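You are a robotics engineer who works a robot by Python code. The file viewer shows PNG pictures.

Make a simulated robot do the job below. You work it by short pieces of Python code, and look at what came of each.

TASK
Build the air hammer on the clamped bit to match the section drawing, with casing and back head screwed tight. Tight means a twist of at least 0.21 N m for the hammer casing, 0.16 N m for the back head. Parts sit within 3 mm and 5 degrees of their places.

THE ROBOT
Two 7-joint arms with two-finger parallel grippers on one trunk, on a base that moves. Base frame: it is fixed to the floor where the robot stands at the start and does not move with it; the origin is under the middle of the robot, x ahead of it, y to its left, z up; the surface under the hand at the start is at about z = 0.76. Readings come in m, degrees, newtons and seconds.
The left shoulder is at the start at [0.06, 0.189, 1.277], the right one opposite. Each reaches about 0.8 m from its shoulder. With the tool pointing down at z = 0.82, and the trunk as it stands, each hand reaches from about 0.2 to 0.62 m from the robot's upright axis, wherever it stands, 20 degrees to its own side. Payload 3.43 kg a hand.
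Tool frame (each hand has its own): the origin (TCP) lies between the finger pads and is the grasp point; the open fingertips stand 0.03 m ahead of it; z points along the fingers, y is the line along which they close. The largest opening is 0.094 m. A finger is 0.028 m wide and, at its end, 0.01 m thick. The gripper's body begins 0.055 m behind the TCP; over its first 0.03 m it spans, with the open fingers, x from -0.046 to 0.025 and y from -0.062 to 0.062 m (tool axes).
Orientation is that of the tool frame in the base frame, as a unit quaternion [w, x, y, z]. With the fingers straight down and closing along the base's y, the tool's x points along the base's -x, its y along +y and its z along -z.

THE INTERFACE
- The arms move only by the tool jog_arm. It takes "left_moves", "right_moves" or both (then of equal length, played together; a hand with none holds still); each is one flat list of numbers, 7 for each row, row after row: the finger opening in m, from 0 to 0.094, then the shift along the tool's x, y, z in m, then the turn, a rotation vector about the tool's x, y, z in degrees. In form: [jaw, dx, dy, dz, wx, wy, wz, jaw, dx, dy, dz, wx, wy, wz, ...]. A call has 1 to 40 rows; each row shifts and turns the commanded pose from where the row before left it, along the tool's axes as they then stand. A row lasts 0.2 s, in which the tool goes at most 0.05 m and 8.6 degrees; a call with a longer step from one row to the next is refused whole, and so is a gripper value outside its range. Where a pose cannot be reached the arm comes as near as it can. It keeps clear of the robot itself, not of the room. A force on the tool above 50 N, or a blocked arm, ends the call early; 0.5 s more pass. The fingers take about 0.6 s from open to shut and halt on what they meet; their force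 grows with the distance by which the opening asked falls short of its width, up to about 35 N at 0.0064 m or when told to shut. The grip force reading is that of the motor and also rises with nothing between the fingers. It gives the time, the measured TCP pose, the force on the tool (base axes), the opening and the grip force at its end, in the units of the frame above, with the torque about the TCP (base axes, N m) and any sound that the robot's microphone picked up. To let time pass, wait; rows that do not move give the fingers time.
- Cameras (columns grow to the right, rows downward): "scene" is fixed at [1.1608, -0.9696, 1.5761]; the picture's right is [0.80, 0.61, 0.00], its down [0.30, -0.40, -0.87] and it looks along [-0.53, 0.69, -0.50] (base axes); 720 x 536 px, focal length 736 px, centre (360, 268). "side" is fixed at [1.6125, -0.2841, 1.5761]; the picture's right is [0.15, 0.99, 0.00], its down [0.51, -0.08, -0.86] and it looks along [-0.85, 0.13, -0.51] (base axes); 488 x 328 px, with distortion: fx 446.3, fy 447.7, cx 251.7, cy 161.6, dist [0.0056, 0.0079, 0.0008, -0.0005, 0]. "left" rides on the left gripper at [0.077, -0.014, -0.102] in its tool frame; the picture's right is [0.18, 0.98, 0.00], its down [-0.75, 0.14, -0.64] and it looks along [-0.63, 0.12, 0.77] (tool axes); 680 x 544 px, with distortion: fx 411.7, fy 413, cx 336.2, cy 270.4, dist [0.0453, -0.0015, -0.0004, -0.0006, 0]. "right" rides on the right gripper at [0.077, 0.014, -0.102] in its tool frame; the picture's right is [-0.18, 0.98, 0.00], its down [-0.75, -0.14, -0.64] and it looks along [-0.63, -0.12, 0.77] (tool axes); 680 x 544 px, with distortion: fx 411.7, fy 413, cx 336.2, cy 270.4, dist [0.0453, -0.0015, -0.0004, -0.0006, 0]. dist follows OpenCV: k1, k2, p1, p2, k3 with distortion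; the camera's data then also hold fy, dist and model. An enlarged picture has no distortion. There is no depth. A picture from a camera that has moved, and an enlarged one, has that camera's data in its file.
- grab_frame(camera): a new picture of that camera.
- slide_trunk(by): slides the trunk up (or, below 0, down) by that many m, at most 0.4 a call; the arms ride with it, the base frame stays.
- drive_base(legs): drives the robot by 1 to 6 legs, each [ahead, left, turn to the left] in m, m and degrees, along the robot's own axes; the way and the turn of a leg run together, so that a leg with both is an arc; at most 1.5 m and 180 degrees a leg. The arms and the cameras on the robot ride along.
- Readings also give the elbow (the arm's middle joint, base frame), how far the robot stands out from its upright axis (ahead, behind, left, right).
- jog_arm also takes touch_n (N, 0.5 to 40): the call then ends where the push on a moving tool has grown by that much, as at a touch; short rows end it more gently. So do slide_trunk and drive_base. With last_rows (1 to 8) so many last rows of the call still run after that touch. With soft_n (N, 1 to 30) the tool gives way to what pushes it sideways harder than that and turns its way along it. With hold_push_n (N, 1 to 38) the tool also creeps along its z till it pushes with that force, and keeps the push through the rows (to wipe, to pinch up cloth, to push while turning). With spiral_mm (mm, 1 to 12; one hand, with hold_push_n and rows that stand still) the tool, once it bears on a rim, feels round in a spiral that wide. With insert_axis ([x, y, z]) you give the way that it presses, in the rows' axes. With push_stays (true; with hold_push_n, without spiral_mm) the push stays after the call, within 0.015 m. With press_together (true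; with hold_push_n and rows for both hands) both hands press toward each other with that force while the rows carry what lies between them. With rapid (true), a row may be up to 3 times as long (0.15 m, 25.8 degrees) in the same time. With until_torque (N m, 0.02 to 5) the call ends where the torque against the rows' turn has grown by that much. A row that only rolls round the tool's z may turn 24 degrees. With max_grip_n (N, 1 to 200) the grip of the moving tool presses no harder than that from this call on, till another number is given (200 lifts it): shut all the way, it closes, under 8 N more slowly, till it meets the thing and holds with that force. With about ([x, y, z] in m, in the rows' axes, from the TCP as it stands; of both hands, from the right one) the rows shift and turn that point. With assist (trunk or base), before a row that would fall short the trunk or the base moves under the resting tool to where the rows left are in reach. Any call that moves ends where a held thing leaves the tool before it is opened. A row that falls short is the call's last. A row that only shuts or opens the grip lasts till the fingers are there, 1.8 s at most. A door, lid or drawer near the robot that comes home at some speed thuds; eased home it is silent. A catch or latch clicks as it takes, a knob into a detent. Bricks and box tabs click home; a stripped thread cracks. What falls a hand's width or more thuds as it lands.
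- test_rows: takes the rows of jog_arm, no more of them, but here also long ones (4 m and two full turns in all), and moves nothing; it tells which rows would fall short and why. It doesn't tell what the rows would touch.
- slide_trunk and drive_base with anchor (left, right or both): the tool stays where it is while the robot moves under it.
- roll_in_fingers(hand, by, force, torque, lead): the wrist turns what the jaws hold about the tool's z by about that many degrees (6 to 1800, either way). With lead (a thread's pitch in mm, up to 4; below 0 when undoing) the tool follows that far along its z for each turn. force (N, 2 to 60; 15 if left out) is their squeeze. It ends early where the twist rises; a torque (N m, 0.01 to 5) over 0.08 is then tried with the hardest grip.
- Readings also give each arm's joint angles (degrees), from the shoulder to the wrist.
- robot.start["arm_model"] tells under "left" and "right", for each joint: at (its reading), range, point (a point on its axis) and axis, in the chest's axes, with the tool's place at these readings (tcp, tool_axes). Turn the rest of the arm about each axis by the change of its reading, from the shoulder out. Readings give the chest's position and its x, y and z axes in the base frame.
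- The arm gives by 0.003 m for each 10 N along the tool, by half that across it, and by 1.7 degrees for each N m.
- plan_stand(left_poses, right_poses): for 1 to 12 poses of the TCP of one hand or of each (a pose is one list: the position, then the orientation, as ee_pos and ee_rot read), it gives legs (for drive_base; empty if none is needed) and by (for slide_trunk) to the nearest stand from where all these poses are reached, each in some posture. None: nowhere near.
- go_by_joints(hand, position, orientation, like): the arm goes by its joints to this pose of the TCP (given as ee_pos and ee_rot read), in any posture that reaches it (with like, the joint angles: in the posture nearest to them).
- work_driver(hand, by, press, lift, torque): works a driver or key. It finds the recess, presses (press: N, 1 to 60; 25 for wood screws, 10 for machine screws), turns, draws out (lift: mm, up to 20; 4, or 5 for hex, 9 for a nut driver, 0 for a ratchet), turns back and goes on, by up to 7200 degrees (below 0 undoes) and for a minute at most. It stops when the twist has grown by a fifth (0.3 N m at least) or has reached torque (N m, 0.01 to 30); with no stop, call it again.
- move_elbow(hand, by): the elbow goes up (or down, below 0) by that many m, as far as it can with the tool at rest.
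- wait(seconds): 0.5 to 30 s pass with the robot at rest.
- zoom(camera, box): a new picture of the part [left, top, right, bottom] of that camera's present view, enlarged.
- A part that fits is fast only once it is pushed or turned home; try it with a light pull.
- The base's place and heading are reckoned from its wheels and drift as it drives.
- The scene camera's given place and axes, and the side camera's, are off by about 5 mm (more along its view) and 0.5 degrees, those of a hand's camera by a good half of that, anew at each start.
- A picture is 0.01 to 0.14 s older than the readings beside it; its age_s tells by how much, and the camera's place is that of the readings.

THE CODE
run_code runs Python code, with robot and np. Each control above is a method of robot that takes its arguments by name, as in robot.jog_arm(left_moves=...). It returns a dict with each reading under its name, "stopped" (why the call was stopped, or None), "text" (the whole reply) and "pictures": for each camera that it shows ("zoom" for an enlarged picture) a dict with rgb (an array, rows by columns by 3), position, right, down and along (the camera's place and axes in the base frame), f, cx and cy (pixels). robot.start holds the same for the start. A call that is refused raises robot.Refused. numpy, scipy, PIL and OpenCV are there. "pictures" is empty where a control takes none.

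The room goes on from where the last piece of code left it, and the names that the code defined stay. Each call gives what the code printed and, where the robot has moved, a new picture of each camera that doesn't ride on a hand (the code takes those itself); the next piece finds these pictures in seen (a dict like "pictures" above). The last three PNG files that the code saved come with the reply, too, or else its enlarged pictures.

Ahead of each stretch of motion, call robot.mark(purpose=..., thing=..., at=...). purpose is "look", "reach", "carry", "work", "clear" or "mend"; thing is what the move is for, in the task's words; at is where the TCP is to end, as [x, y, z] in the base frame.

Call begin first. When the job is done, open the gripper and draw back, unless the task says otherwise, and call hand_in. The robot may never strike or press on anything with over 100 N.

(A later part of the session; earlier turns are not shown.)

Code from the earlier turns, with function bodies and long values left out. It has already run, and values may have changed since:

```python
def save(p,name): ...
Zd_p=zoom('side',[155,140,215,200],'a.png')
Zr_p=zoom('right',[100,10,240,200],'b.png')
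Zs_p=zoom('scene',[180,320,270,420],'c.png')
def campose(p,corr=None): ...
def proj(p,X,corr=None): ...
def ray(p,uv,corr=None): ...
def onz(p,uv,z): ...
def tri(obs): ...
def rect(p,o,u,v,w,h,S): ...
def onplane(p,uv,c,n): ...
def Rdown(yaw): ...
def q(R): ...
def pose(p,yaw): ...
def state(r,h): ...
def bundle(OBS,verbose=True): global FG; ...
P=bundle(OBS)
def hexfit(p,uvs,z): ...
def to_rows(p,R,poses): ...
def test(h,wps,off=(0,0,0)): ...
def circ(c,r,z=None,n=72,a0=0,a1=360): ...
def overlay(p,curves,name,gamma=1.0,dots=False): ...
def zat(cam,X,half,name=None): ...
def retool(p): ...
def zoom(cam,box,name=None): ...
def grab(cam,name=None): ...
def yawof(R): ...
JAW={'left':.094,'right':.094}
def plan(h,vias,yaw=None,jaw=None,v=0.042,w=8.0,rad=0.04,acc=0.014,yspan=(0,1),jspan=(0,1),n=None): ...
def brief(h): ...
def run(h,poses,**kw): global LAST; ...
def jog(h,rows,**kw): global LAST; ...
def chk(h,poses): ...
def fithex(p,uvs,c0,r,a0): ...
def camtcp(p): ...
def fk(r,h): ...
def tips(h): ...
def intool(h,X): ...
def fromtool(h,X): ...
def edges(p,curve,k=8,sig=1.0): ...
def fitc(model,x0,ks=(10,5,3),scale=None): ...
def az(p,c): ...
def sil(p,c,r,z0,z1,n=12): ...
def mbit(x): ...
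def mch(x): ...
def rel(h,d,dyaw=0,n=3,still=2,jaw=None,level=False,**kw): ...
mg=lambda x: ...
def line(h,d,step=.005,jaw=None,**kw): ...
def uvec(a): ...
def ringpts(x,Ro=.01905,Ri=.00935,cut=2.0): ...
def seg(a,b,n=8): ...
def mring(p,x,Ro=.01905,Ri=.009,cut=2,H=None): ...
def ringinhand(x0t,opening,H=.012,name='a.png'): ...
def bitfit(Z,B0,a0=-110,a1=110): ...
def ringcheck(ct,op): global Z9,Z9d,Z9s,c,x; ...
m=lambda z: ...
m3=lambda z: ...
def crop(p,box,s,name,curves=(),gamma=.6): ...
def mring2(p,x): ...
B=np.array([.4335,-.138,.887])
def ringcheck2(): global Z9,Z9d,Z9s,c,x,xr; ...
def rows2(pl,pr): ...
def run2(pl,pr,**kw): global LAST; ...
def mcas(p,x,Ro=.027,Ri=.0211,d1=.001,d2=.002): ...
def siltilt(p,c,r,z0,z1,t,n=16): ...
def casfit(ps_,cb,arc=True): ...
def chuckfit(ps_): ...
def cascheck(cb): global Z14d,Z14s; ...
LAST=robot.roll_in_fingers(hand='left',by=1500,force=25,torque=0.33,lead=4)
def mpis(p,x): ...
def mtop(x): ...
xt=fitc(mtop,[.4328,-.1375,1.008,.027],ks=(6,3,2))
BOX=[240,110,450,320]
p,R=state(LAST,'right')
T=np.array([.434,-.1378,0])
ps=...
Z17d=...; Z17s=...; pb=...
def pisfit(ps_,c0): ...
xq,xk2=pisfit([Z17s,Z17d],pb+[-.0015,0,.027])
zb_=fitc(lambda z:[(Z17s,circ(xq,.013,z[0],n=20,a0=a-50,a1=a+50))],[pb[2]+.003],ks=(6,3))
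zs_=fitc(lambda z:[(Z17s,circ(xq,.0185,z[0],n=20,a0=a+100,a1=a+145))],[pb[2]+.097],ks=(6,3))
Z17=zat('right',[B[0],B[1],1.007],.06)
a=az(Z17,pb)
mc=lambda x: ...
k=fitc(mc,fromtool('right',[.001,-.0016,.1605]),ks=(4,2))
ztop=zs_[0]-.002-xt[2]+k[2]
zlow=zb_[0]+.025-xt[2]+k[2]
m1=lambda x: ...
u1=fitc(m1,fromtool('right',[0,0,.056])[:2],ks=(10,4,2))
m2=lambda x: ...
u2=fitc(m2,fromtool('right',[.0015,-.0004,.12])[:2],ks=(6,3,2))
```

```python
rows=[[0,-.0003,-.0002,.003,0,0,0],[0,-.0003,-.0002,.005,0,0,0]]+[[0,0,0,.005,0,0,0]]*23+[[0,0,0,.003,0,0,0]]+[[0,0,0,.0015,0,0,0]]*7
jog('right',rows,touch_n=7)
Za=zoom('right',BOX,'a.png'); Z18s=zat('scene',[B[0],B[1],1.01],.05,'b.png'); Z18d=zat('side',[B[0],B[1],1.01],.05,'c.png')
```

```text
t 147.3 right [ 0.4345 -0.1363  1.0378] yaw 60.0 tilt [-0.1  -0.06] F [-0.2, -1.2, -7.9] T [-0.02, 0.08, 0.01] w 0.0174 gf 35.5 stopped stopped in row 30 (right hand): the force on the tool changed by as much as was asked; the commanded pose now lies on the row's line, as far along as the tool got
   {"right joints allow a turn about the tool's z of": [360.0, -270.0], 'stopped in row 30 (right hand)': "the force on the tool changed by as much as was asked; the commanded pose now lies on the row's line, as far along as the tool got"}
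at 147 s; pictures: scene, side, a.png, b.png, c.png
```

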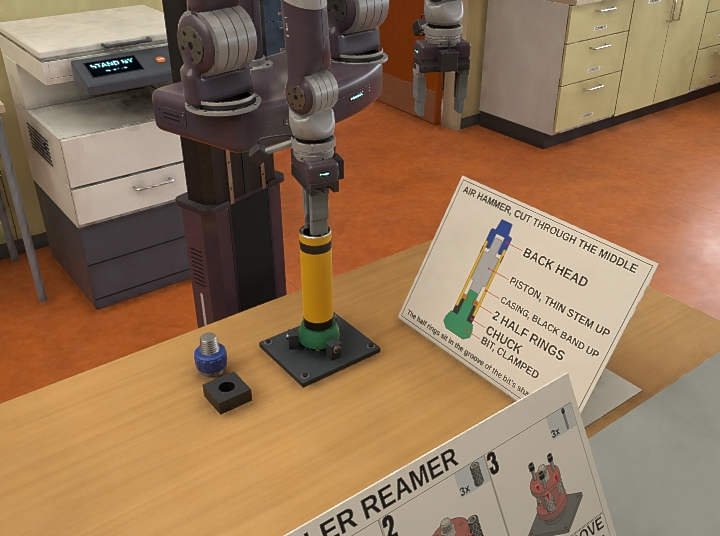

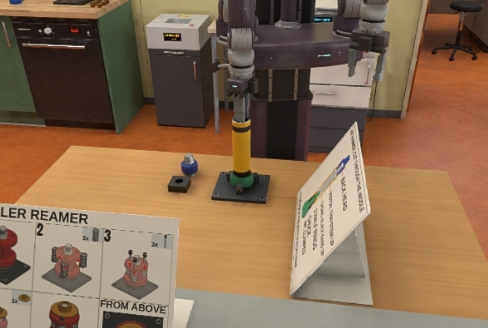

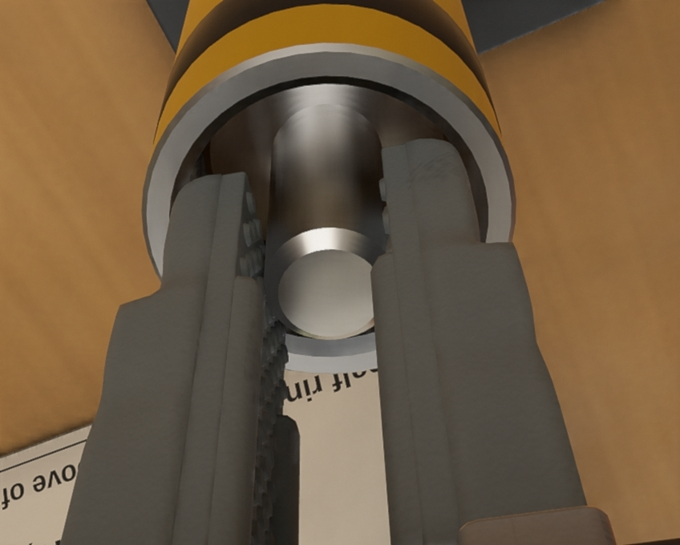

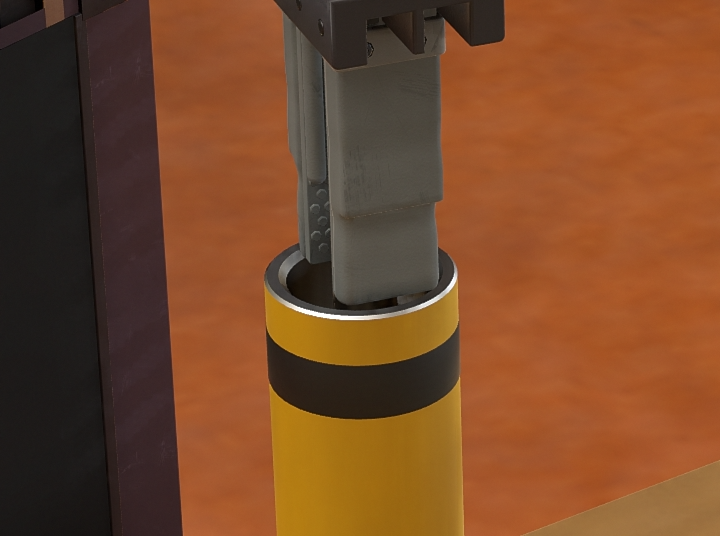

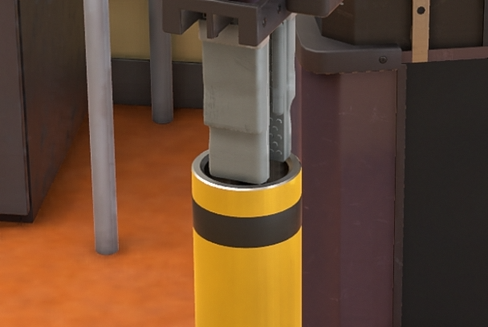

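```python
cn=[tri([(Zs_p,a),(Zd_p,b)]) for a,b in[((330,446),(148,249)),((501,372),(249,256))]]
print(cn); zs=cn[0][2]
cn2=[onz(Zr_p,u,zs) for u in[(257,266),(415,282),(430,425)]]; print(cn2)
HD=P['head']+[.0013,-.0003,-.001]
for yaw in(0,20,30,40):
    print(yaw,[np.round((HD+Rdown(yaw).apply([sx*.014,-.047,0]))[:2],4) for sx in(-1,1)])
p,R=state(LAST,'right')
robot.mark(purpose='clear',thing='piston',at=[p[0],p[1],1.07])
jog('right',[[.023,0,0,0,0,0,0]])
p,R=state(LAST,'right')
ps=plan('right',[(p[0],p[1],1.085),(.41,-.23,1.05),(HD[0],HD[1]-.003,.93),(HD[0],HD[1],.868)],yaw=20,jaw=.074,rad=.035,v=.034,acc=.008,yspan=(.3,.9),jspan=(.05,.4))
chk('right',ps)
Za=zoom('right',BOX,'a.png')
```

```text
[array([ 0.417 , -0.372 ,  0.7858]), array([ 0.4326, -0.3149,  0.7849])]
[array([ 0.3589, -0.3551,  0.7858]), array([ 0.3756, -0.2981,  0.7858]), array([ 0.4321, -0.3151,  0.7858])]
0 [array([ 0.336 , -0.3476]), array([ 0.308 , -0.3476])]
20 [array([ 0.3513, -0.34  ]), array([ 0.3249, -0.3496])]
30 [array([ 0.3577, -0.3343]), array([ 0.3334, -0.3483])]
40 [array([ 0.363 , -0.3277]), array([ 0.3415, -0.3456])]
t 148.0 right [ 0.4353 -0.1357  1.0382] yaw 60.0 tilt [0.36 0.07] F [-0.2, 0.2, -0.5] T [0.0, 0.04, 0.02] w 0.0235 gf 0.0 stopped None
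   {'left_mean force': [0.13, 0.01, 0.32], 'right_mean force': [-0.49, -0.42, -1.76], "right joints allow a turn about the tool's z of": [360.0, -270.0]}
14 every row is in reach
at 148 s; pictures: scene, side, a.png
```

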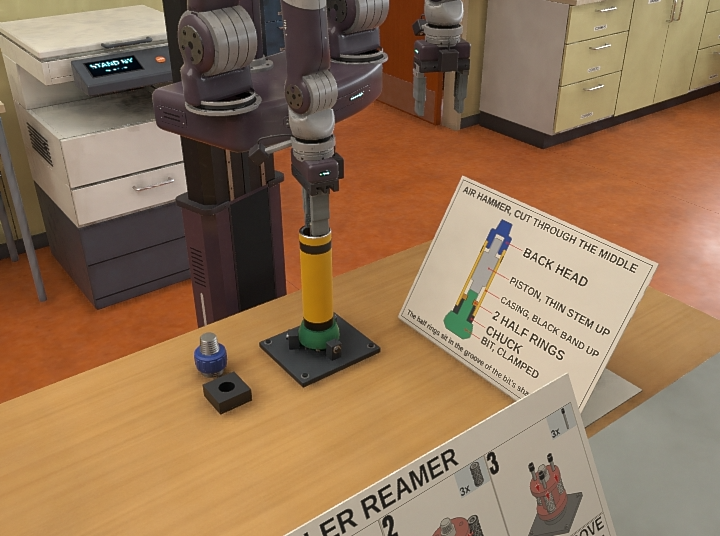

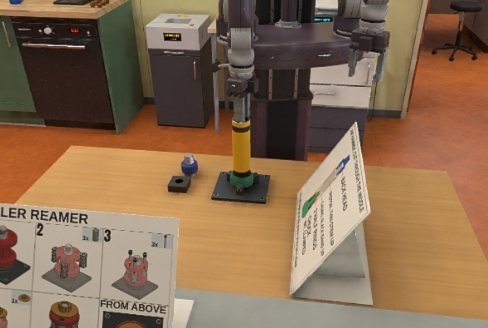

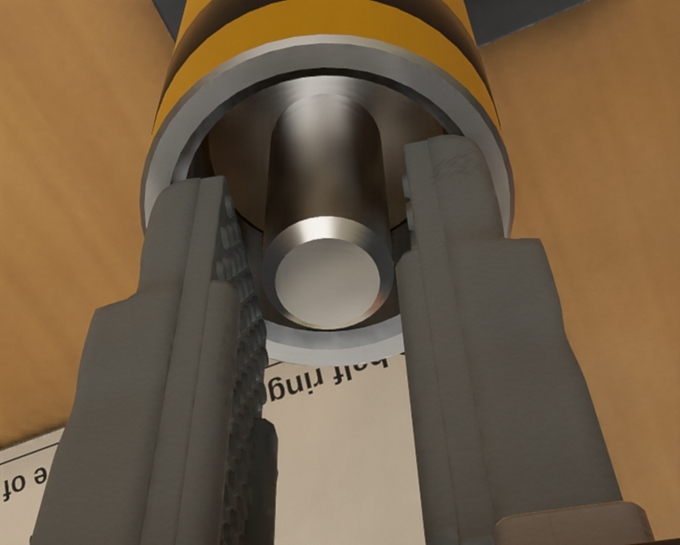

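```python
ps=plan('right',[(p[0],p[1],1.088),(.41,-.23,1.05),(HD[0],HD[1]-.003,.93),(HD[0],HD[1],.872)],yaw=16,jaw=.074,rad=.03,v=.034,acc=.008,yspan=(.35,.92),jspan=(.05,.4))
if chk('right',ps):
    robot.mark(purpose='reach',thing='back head',at=[HD[0],HD[1],.81]); run('right',ps+[ps[-1]])
    Z19=zat('right',HD-[0,0,.02],.05); overlay(Z19,[circ(HD,.0135),circ(HD,.027,HD[2]-.031)],'a.png',1,True)
    Z19s=zat('scene',[B[0],B[1],1.01],.05); Z19d=zat('side',[B[0],B[1],1.01],.05); overlay(Z19s,[circ(xk2,.007,1.0225),circ(xk2,.026,1.0073)],'b.png',1,True)
    Z19h=zat('scene',HD-[0,0,.03],.05); overlay(Z19h,[circ(P['head'],.027,HD[2]-.058),circ(P['head'],.0135)],'c.png',1,True)
```

```text
14 every row is in reach
t 151.3 right [ 0.3212 -0.302   0.8721] yaw 16.1 tilt [-0.11 -0.02] F [0.5, -0.4, -0.7] T [-0.01, 0.0, 0.02] w 0.0747 gf 0.1 stopped None
   {"right joints allow a turn about the tool's z of": [250.0, -90.0]}
at 151 s; pictures: scene, side, a.png, b.png, c.png
```

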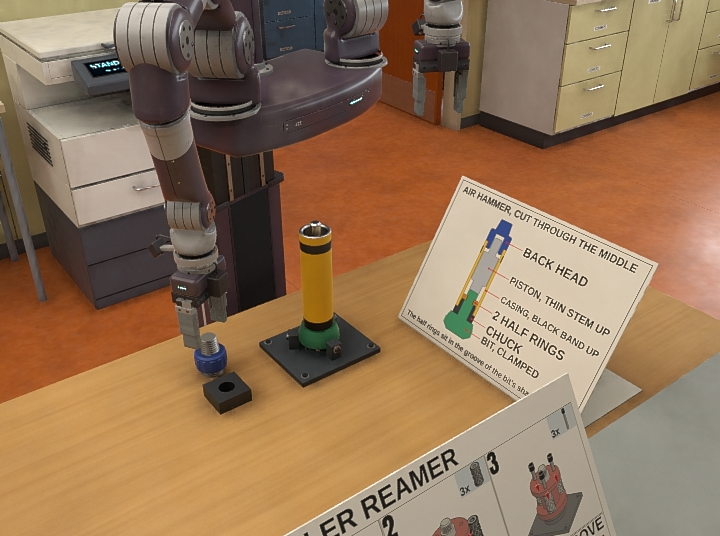

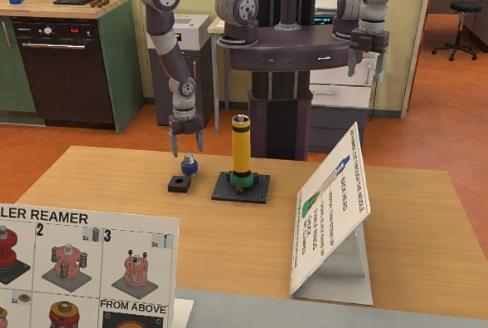

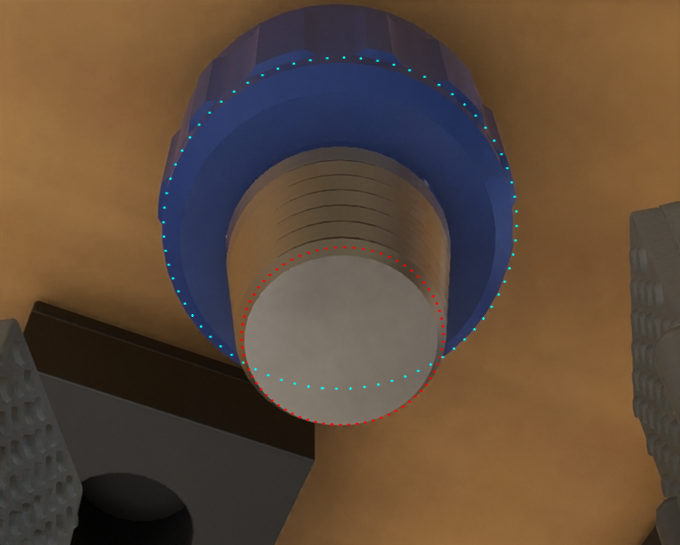

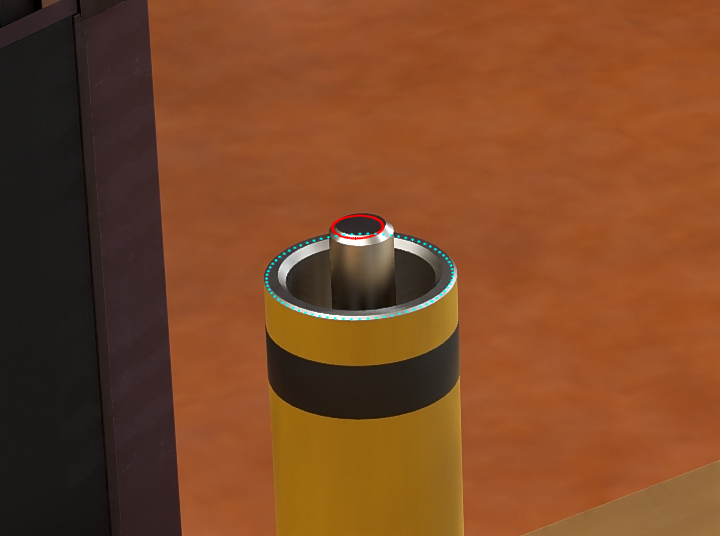

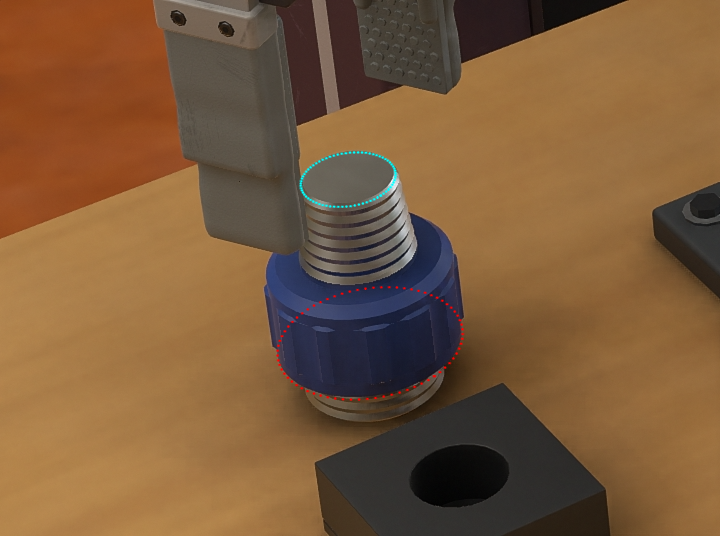

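```python
x=fitc(lambda x:[(Z19,circ(x,x[2],HD[2],n=50))],np.r_[onz(Z19,(341,339),HD[2])[:2],.013],ks=(3,2))
assert np.linalg.norm(x[:2]-HD[:2])<.003
HD=np.r_[x[:2],HD[2]]
ps=plan('right',[(HD[0],HD[1],.85),(HD[0],HD[1],HD[2]-.024)],yaw=16,jaw=.072,v=.018,acc=.006)
run('right',ps+[(ps[-1][0],ps[-1][1],0.0)])
BOX=[205,140,485,400]; Za=zoom('right',BOX); overlay(Za,[circ(fromtool('right',[0,0,-.024]),.013)],'a.png',1,True)
p,R=state(LAST,'right'); T=np.array([.4342,-.1373,0])
ps=plan('right',[(p[0],p[1],.90),(.415,-.225,1.085),(T[0],T[1],1.098),(T[0],T[1],1.081)],yaw=100,rad=.04,v=.022,acc=.004,yspan=(.1,.85))
chk('right',ps)
```

```text
fit [0.32264, -0.30081, 0.01296] med res 0.17
t 153.6 right [ 0.3217 -0.3007  0.8103] yaw 16.2 tilt [ 0.15 -0.21] F [2.1, 0.2, 0.3] T [0.07, 0.01, 0.05] w 0.0545 gf 35.3 stopped None
   {"right joints allow a turn about the tool's z of": [240.0, -90.0]}
23 every row is in reach
at 154 s; pictures: scene, side, a.png
```

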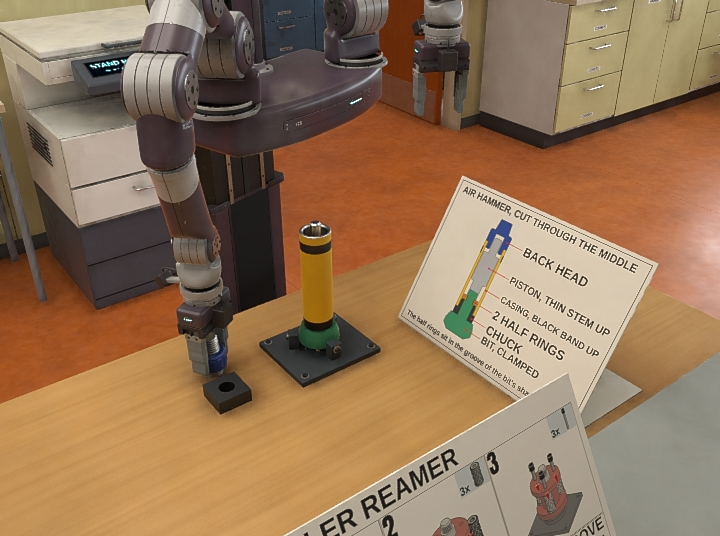

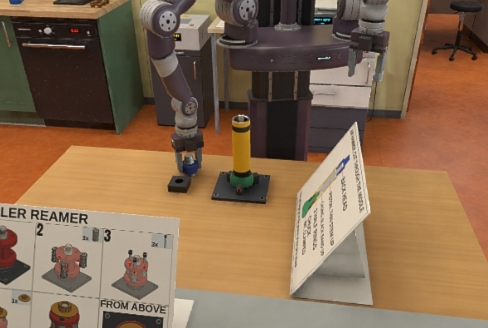

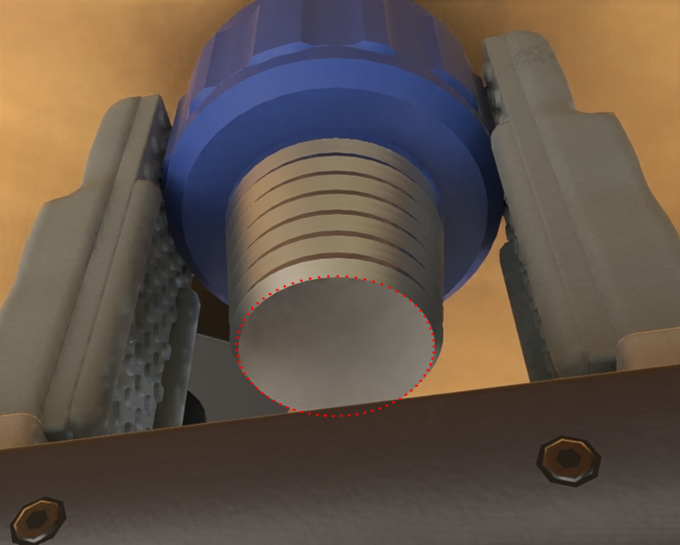

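```python
robot.mark(purpose='carry',thing='back head',at=[T[0],T[1],1.055])
run('right',ps+[ps[-1]]*2)
hb=fromtool('right',[0,0,.051])
Z20s=zat('scene',[B[0],B[1],1.04],.08); overlay(Z20s,[circ(hb,.02)],'a.png',1,True)
Z20d=zat('side',[B[0],B[1],1.04],.1); overlay(Z20d,[circ(hb,.02,n=24)],'b.png',1,True)
Z20=zat('right',[B[0],B[1],1.035],.07); overlay(Z20,[circ(T,.027,1.0055),circ(fromtool('right',[0,0,-.024]),.013)],'c.png',1,True)
```

```text
t 158.7 right [ 0.4359 -0.1383  1.0832] yaw 99.8 tilt [-0.09  0.07] F [-0.4, -0.4, -8.0] T [0.0, -0.02, 0.04] w 0.0545 gf 34.6 stopped None
   {'left_mean force': [0.02, -0.33, -0.47], 'right_mean force': [0.31, -0.51, -8.07], "right joints allow a turn about the tool's z of": [280.0, -70.0]}
at 159 s; pictures: scene, side, a.png, b.png, c.png
```

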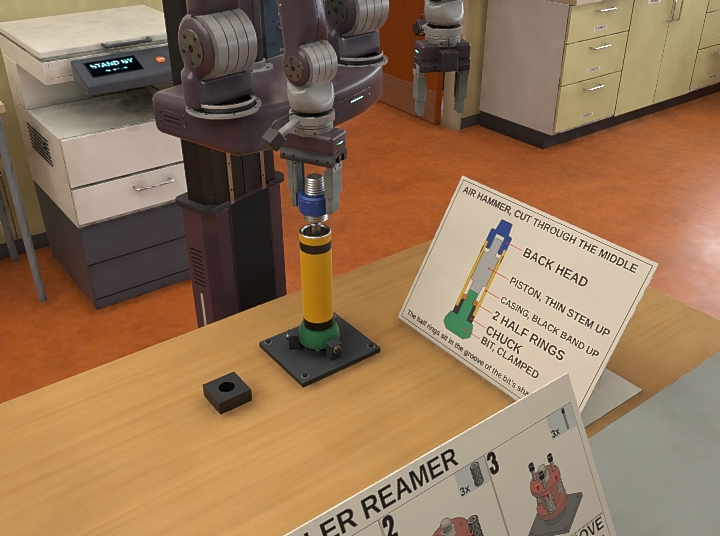

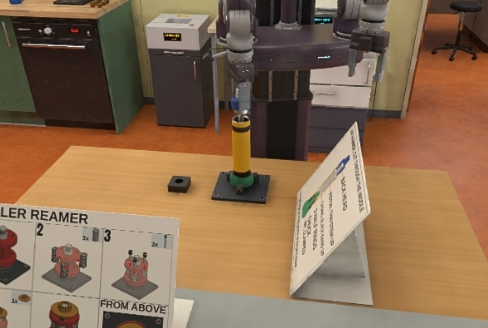

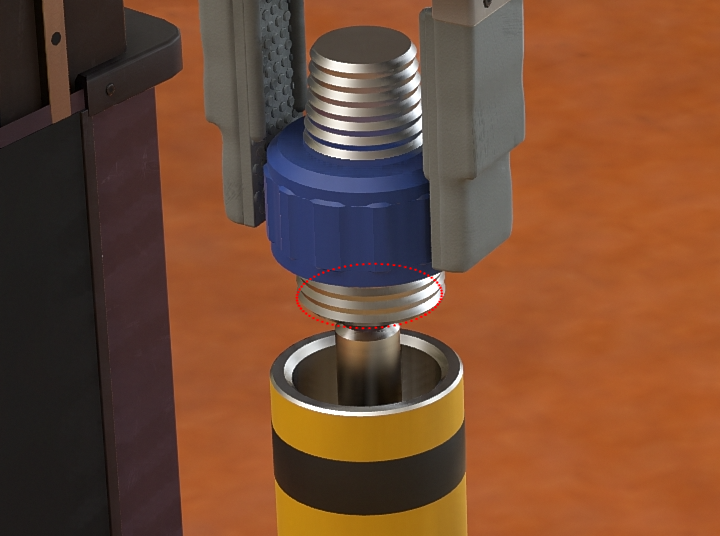

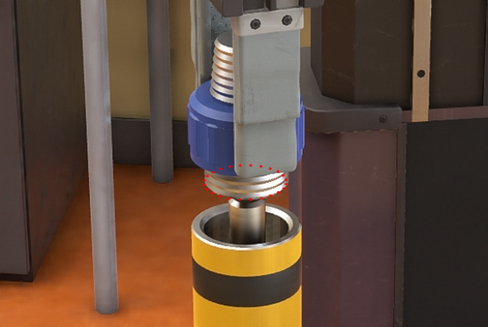

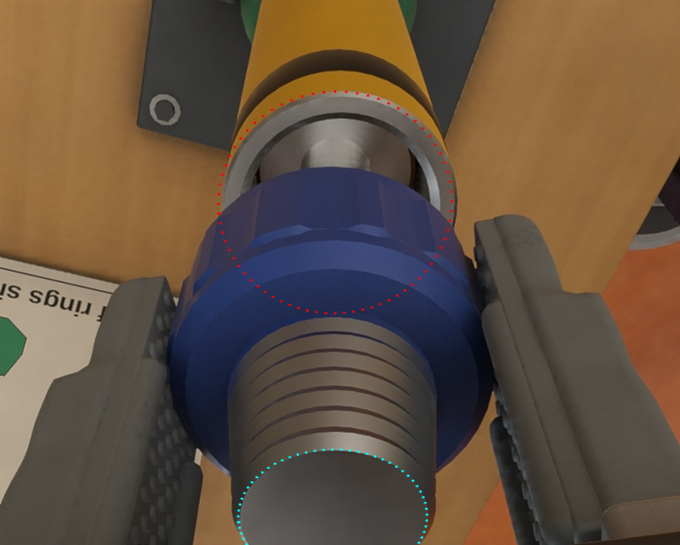

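```python
def headcheck():
    a=az(Z20,hb)
    mc=lambda x:[(Z20,circ(x,.027,1.0055,n=30,a0=a-85,a1=a+85)),(Z20,circ(x,.021,1.0045,n=30,a0=a-75,a1=a+75))]
    k=fitc(mc,T[:2]+[-.0008,0],ks=(4,2)); print('casing in tool',intool('right',np.r_[k,1.0065]),'base offset',(k-hb[:2])*1e3)
    overlay(Z20,[c for p,c in mc(k)],'c.png',1,True)
    def mh(x):
        a=az(Z20s,x[:3]); b=az(Z20d,x[:3])
        return [(Z20s,circ(x,.027,n=30,a0=a-85,a1=a+30)),(Z20d,circ(x,.027,n=12,a0=b-85,a1=b-20)),(Z20s,circ(x,.013,x[2]+x[3],n=30,a0=a+100,a1=a+260))]+sil(Z20d,x,x[4],x[2]+.008,x[2]+.02)
    x=fitc(mh,np.r_[hb+[-.001,0,.0165],.0585,.0275],ks=(6,3,2)); print('casing-head',(xk2[:2]-x[:2])*1e3,'body bottom',x[2])
    for p,nm in zip((Z20s,Z20d),['a.png','b.png']): overlay(p,[c for q_,c in mh(x) if q_ is p],nm,1,True)
    return x
xh=headcheck()
```

```text
fit [0.43318, -0.13741] med res 0.25
casing in tool [-0.0012  0.0024  0.0767] base offset [-2.6394  0.8271]
fit [0.43638, -0.13747, 1.04785, 0.05892, 0.02808] med res 0.07
casing-head [-3.7222 -0.0297] body bottom 1.0478457167434128
at 159 s; pictures: c.png, a.png, b.png
```

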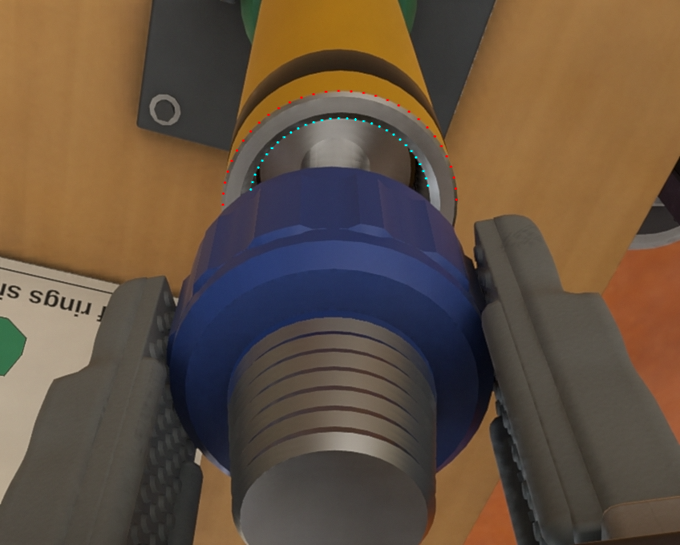

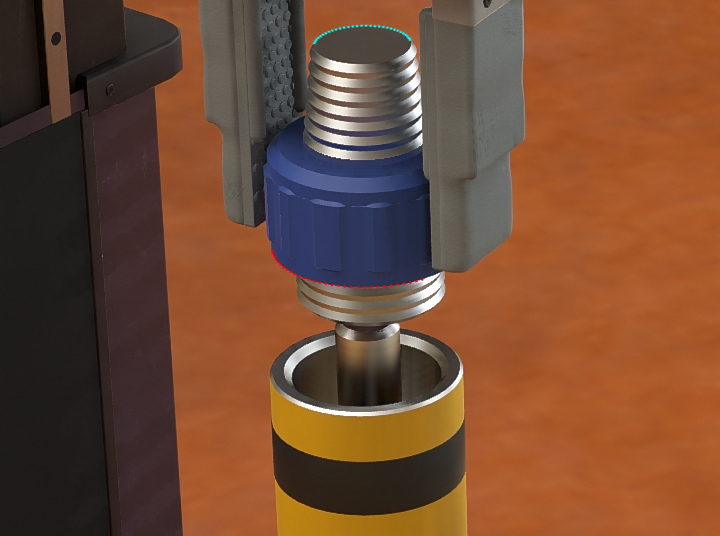

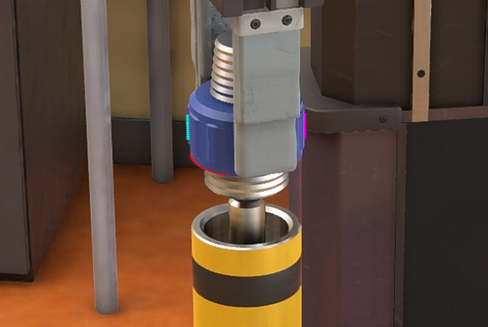

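```python
p,R=state(LAST,'right'); d=np.array([-.003,.0002,0])
dz=np.cumsum([.002,.003,.004,.004,.004,.003,.003,.002,.002,.002,.002,.002,.002,.002,.002])
run('right',[(p+d*min(1,(i+1)/2)-[0,0,z],R,0) for i,z in enumerate(dz)],touch_n=7)
def hc():
    global hb,Z20s,Z20d,Z20
    hb=fromtool('right',[0,0,.051]); Z20s=zat('scene',[B[0],B[1],1.03],.08); Z20d=zat('side',[B[0],B[1],1.03],.1); Z20=zat('right',[B[0],B[1],1.025],.07)
    return headcheck()
xh=hc()
```

```text
t 161.3 right [ 0.4327 -0.1382  1.0539] yaw 99.7 tilt [-0.01  0.16] F [0.9, -1.6, -6.7] T [-0.09, -0.01, -0.01] w 0.0544 gf 35.1 stopped stopped in row 11 (right hand): the force on the tool changed by as much as was asked; the commanded pose now lies on the row's line, as far along as the tool got
   {"right joints allow a turn about the tool's z of": [360.0, -230.0], 'stopped in row 11 (right hand)': "the force on the tool changed by as much as was asked; the commanded pose now lies on the row's line, as far along as the tool got"}
fit [0.43267, -0.13778] med res 0.66
casing in tool [-0.0003 -0.      0.0474] base offset [-0.0163  0.278 ]
fit [0.43325, -0.13763, 1.0207, 0.05891, 0.02813] med res 0.01
casing-head [-0.5967  0.1255] body bottom 1.0207009677529049
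at 161 s; pictures: scene, side, c.png, a.png, b.png
```

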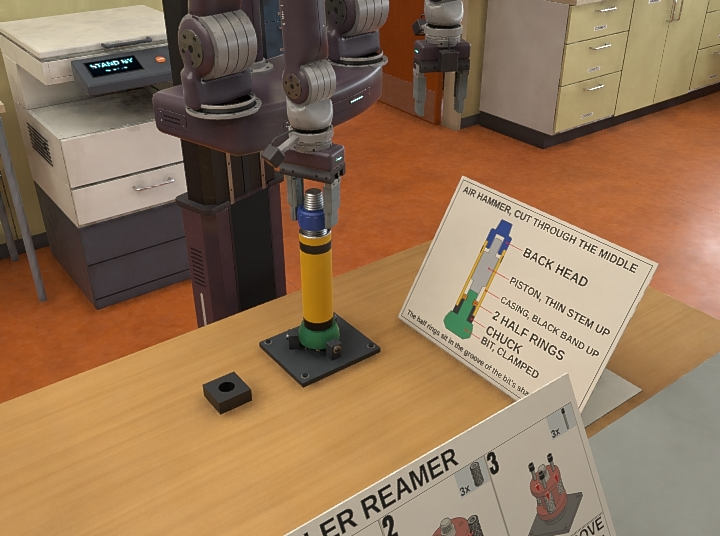

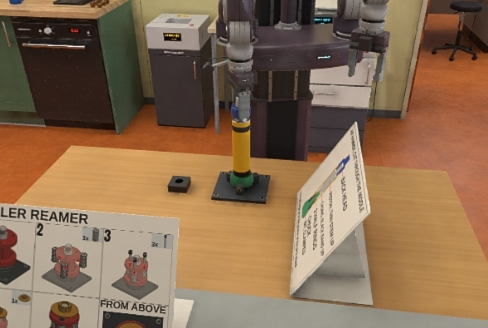

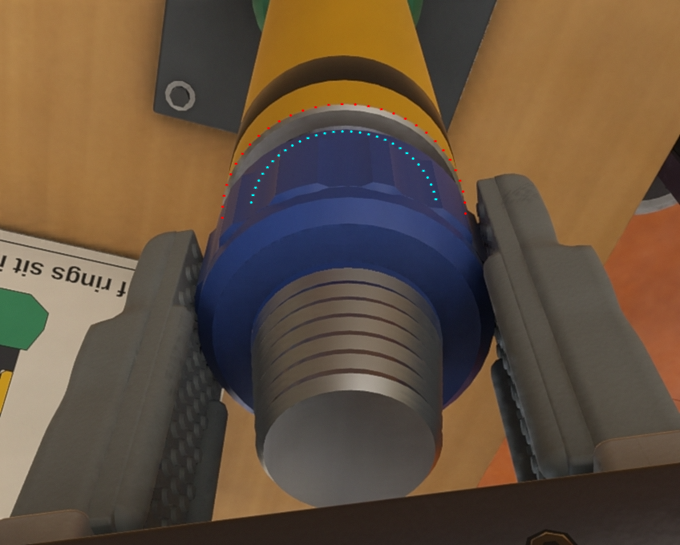

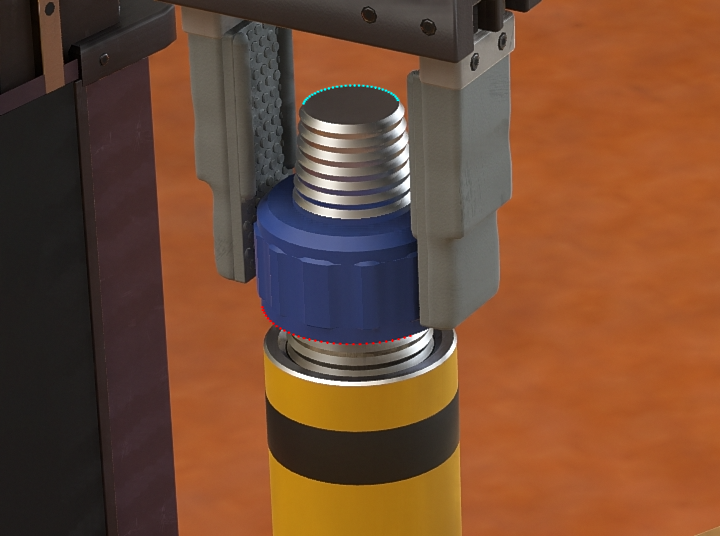

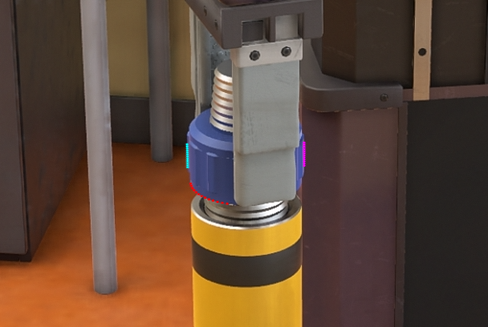

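```python
rows=[[0]*7,[0,0,0,0,0,0,8],[0,0,0,0,0,0,14]]+[[0,0,0,0,0,0,18]]*9+[[0,0,0,0,0,0,10]]
t=robot.test_rows(right_moves=[float(a) for r in rows for a in r])['text']; print(t,LAST['right_joint angles'])
if 'every row' in t:
    robot.mark(purpose='work',thing='back head',at=[.4327,-.138,1.041])
    jog('right',rows,hold_push_n=8,until_torque=.25); print(LAST['right_joint angles'])
    xh=hc()
```

```text
every row is in reach [4.9, 6.9, 39.0, 129.4, 0.3, 4.6, -104.9]
t 164.3 right [ 0.433  -0.1379  1.0521] yaw -94.5 tilt [0. 0.] F [1.8, 0.4, 3.3] T [0.02, -0.02, 0.03] w 0.0544 gf 35.0 stopped None
   {"right joints allow a turn about the tool's z of": [240.0, -360.0]}
[4.9, 16.0, 27.5, 136.4, 63.9, 0.0, 25.8]
fit [0.43398, -0.13711] med res 1.14
casing in tool [0.0009 0.0009 0.0456] base offset [0.9821 0.7861]
fit [0.43319, -0.1379, 1.01601, 0.06155, 0.028] med res 0.19
casing-head [-0.5337  0.4028] body bottom 1.01601498869266
at 164 s; pictures: scene, side, c.png, a.png, b.png
```

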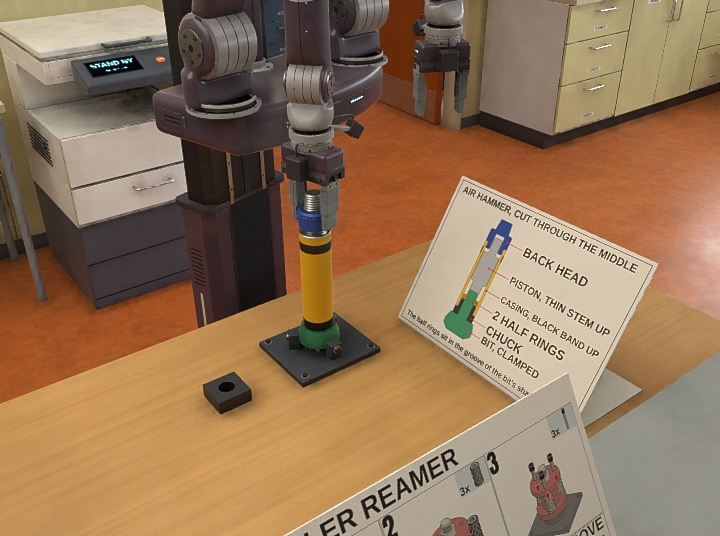

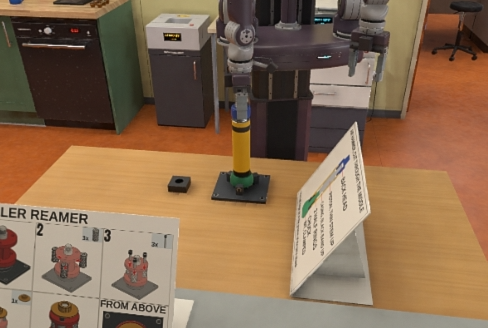

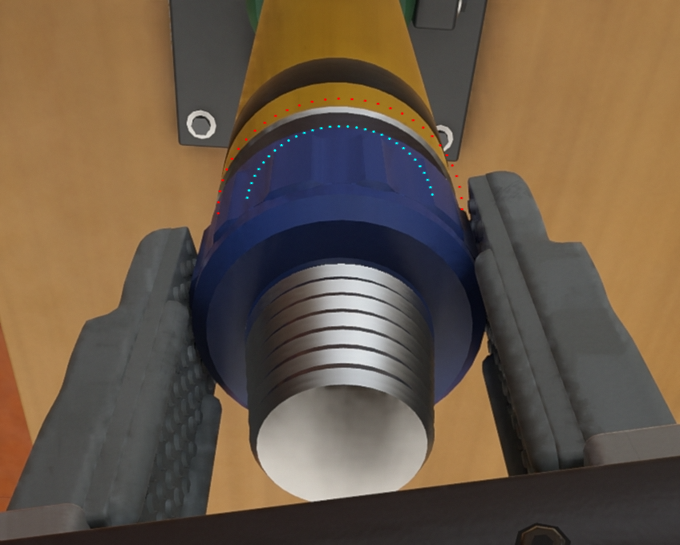

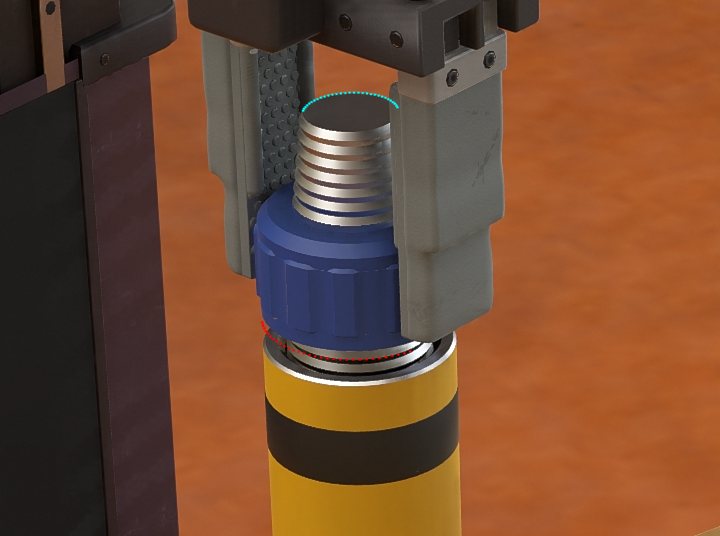

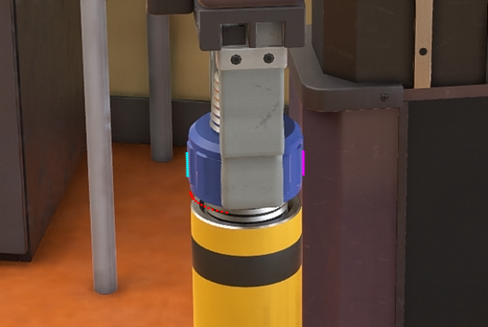

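```python
LAST=robot.roll_in_fingers(hand='right',by=1260,force=25,torque=0.26,lead=4); brief('right'); print(LAST['text'])
Z21s=zat('scene',[B[0],B[1],1.02],.08,'a.png'); Z21d=zat('side',[B[0],B[1],1.02],.1,'b.png'); Z21=zat('right',[B[0],B[1],1.02],.07,'c.png')
```

```text
t 202.3 right [ 0.4346 -0.1375  1.0437] yaw 168.4 tilt [-0.66  0.3 ] F [-0.6, 0.1, 0.4] T [0.01, 0.03, 0.01] w 0.0683 gf 0.1 stopped the twist at the wrist rose to the torque asked for
   {'left_mean force': [0.16, -0.09, 0.04], 'right_mean force': [0.31, 0.21, -0.25], 'fingers rolled': 873.0, 'strokes': 7}
time_s: 202.3
left_ee_pos: [0.448, 0.2204, 1.1495]
left_ee_rot: [0.002, 0.342, 0.94, -0.002]
left_force: [0.3, -0.7, 0.6]
left_mean force: [0.16, -0.09, 0.04]
left_ft_torque: [-0.02, -0.02, -0.02]
left_grip_width: 0.0681
left_grip_force: 0.0
left_joint angles: [-9.2, -10.3, 33.6, 127.1, 0.5, 29.3, -31.3]
left_elbow: [0.2848, 0.246, 1.5715]
right_ee_pos: [0.4346, -0.1375, 1.0437]
right_ee_rot: [-0.002, 0.995, -0.101, -0.006]
right_force: [-0.6, 0.1, 0.4]
right_mean force: [0.31, 0.21, -0.25]
right_ft_torque: [0.01, 0.03, 0.01]
right_grip_width: 0.0683
right_grip_force: 0.1
right_joint angles: [5.2, 16.8, 29.7, 134.1, 96.2, 0.2, 90.2]
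right_elbow: [0.4042, -0.1383, 1.5224]
trunk travel left (down, up): [-0.856, 0.134]
robot x, y, heading: [0.1587, 0.0668, 0.1]
stands out: [0.376, 0.26, 0.264, 0.26]
chest position: [0.1607, 0.0689, 1.2845]
chest axes: [[1.0, 0.0, -0.0008], [0.0, 1.0, 0.0002], [0.0008, -0.0002, 1.0]]
fingers rolled: 873.0
strokes: 7
stopped: the twist at the wrist rose to the torque asked for
at 202 s; pictures: scene, side, a.png, b.png, c.png
```

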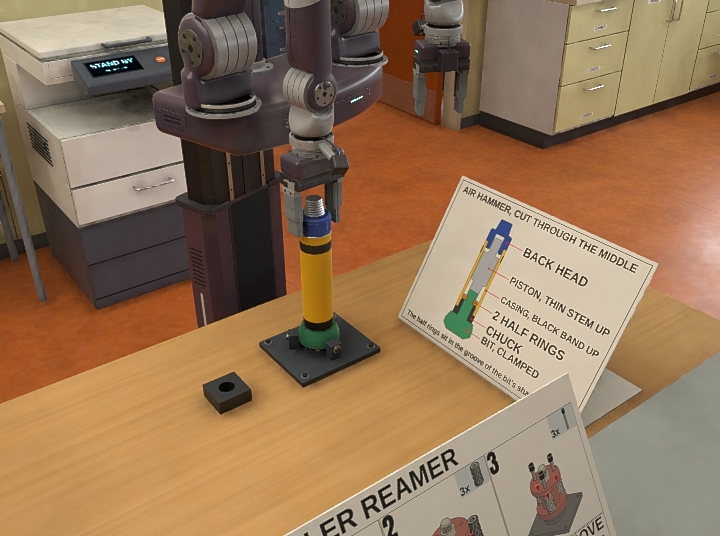

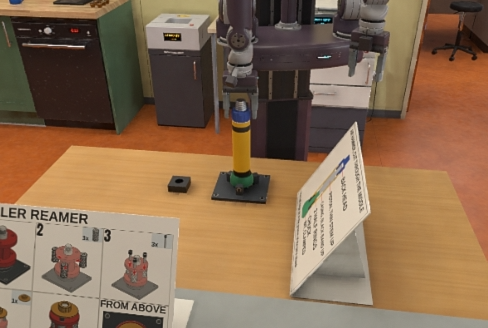

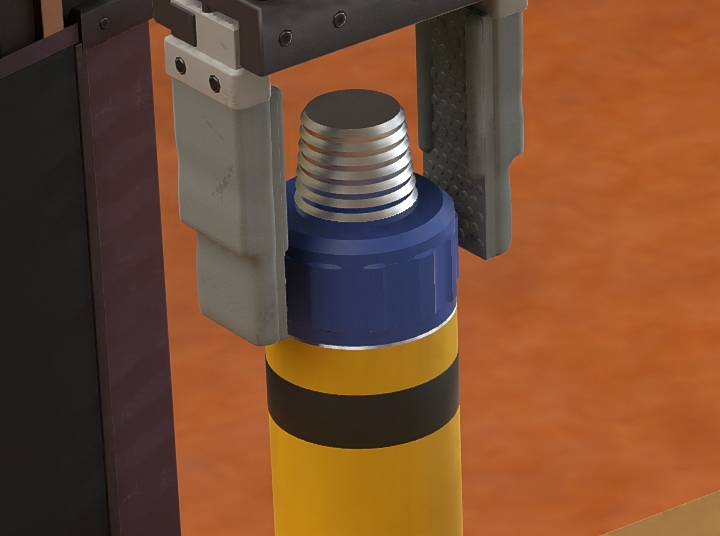

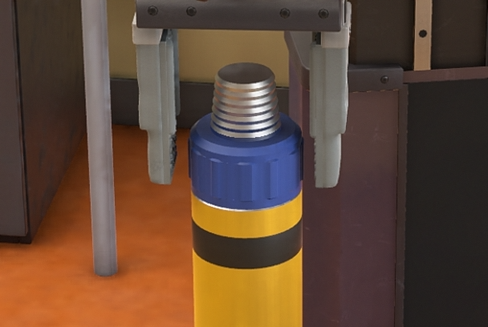

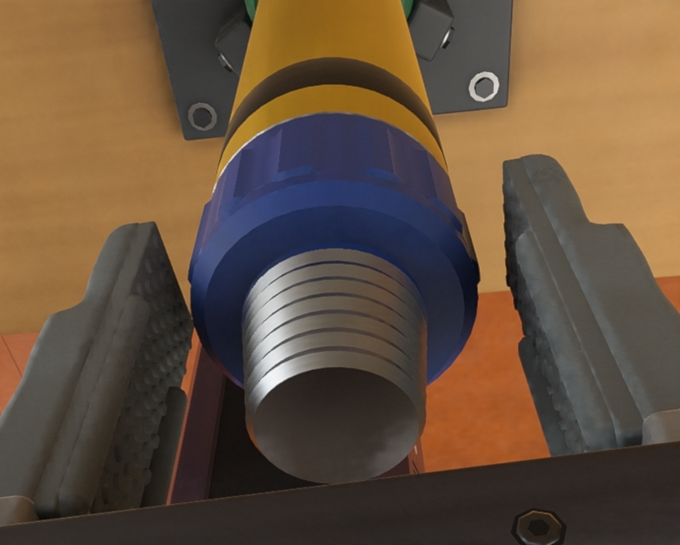

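```python
c0=np.array([xk2[0],xk2[1],1.008]); a=az(Z21s,c0); b=az(Z21d,c0)
k=fitc(lambda x:sum([sil(p,np.r_[x[:2],1.],x[2],.97,1.004,n=20) for p in (Z21s,Z21d)],[]),[xk2[0],xk2[1],.027],ks=(3,2))
zt=fitc(lambda z:[(Z21s,circ(k,.013,z[0],n=30,a0=a+100,a1=a+260)),(Z21d,circ(k,.013,z[0],n=20,a0=b+100,a1=b+260))],[1.067],ks=(5,3,2))
for uv in[(362,346),(362,350.5)]:
    C,d=ray(Z21s,uv); o=C[:2]-k[:2]; A_=d[:2]@d[:2]; B_=o@d[:2]; t=(-B_-np.sqrt(B_*B_-A_*(o@o-.027**2)))/A_; print(C+t*d)
print('head top',zt,'-> body bottom',zt-.0589)
_=crop(Z21s,(250,260,480,400),3,'a.png',[],.8)
Zc=zat('scene',[B[0],B[1],.84],.05,'b.png')
```

```text
fit [0.43252, -0.1374, 0.02704] med res 0.49
fit [1.0674] med res 0.46
[ 0.4505 -0.1575  1.0085]
[ 0.4505 -0.1576  1.0071]
head top [1.0674] -> body bottom [1.0085]
at 202 s; pictures: a.png, b.png
```

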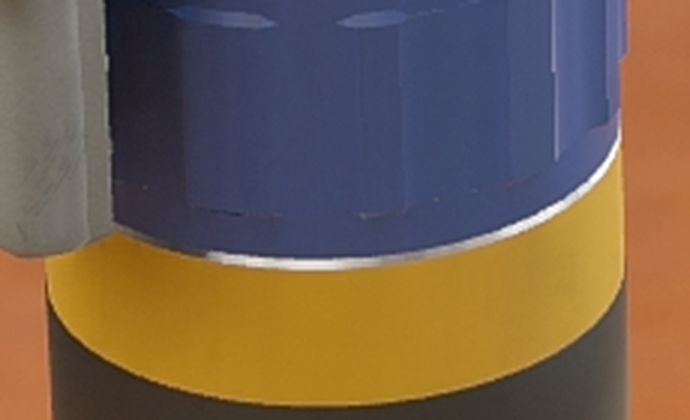

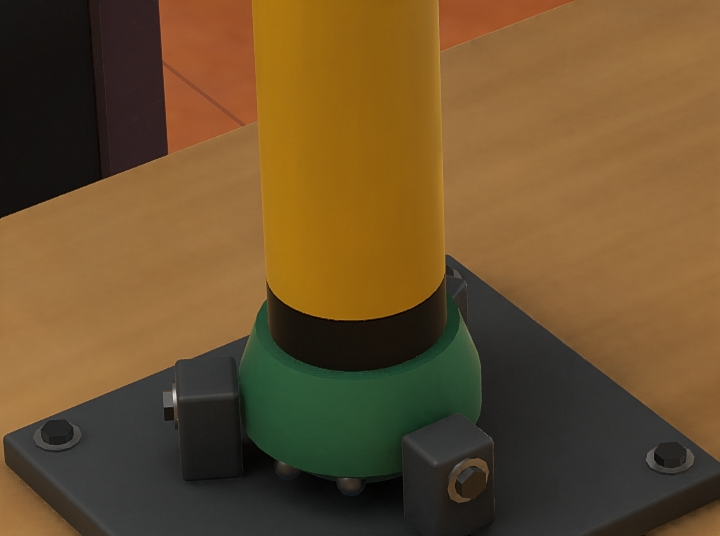

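```python
JAW['right']=.08
p,R=state(LAST,'right')
ps=plan('right',[(p[0],p[1],1.15),(p[0]-.005,p[1]-.09,1.165)],jaw=.094,rad=.03,v=.024,acc=.006,jspan=(0,.1))
if chk('right',ps):
    robot.mark(purpose='clear',thing='back head',at=[float(a) for a in ps[-1][0]]); run('right',ps+[ps[-1]])
Zf=zat('scene',[B[0],B[1],.93],.22,'a.png'); Zg=zat('side',[B[0],B[1],.93],.24,'b.png')
Z21s=zat('scene',[B[0],B[1],1.02],.08)
fitc(lambda z:[(Z21s,circ(k,.013,z[0],n=30,a0=a+100,a1=a+260))],[1.067],ks=(5,3,2))
```

```text
11 right hand would fall short: row 4 (row 4: joint 4, 7 at its end (1 is at the shoulder); short by 0.014 m and 1.0 degrees; another posture of the arm reaches the last pose; with assist the robot looks for a place from which the rows are in reach)
fit [1.06747] med res 0.25
at 202 s; pictures: scene, side, a.png, b.png
```

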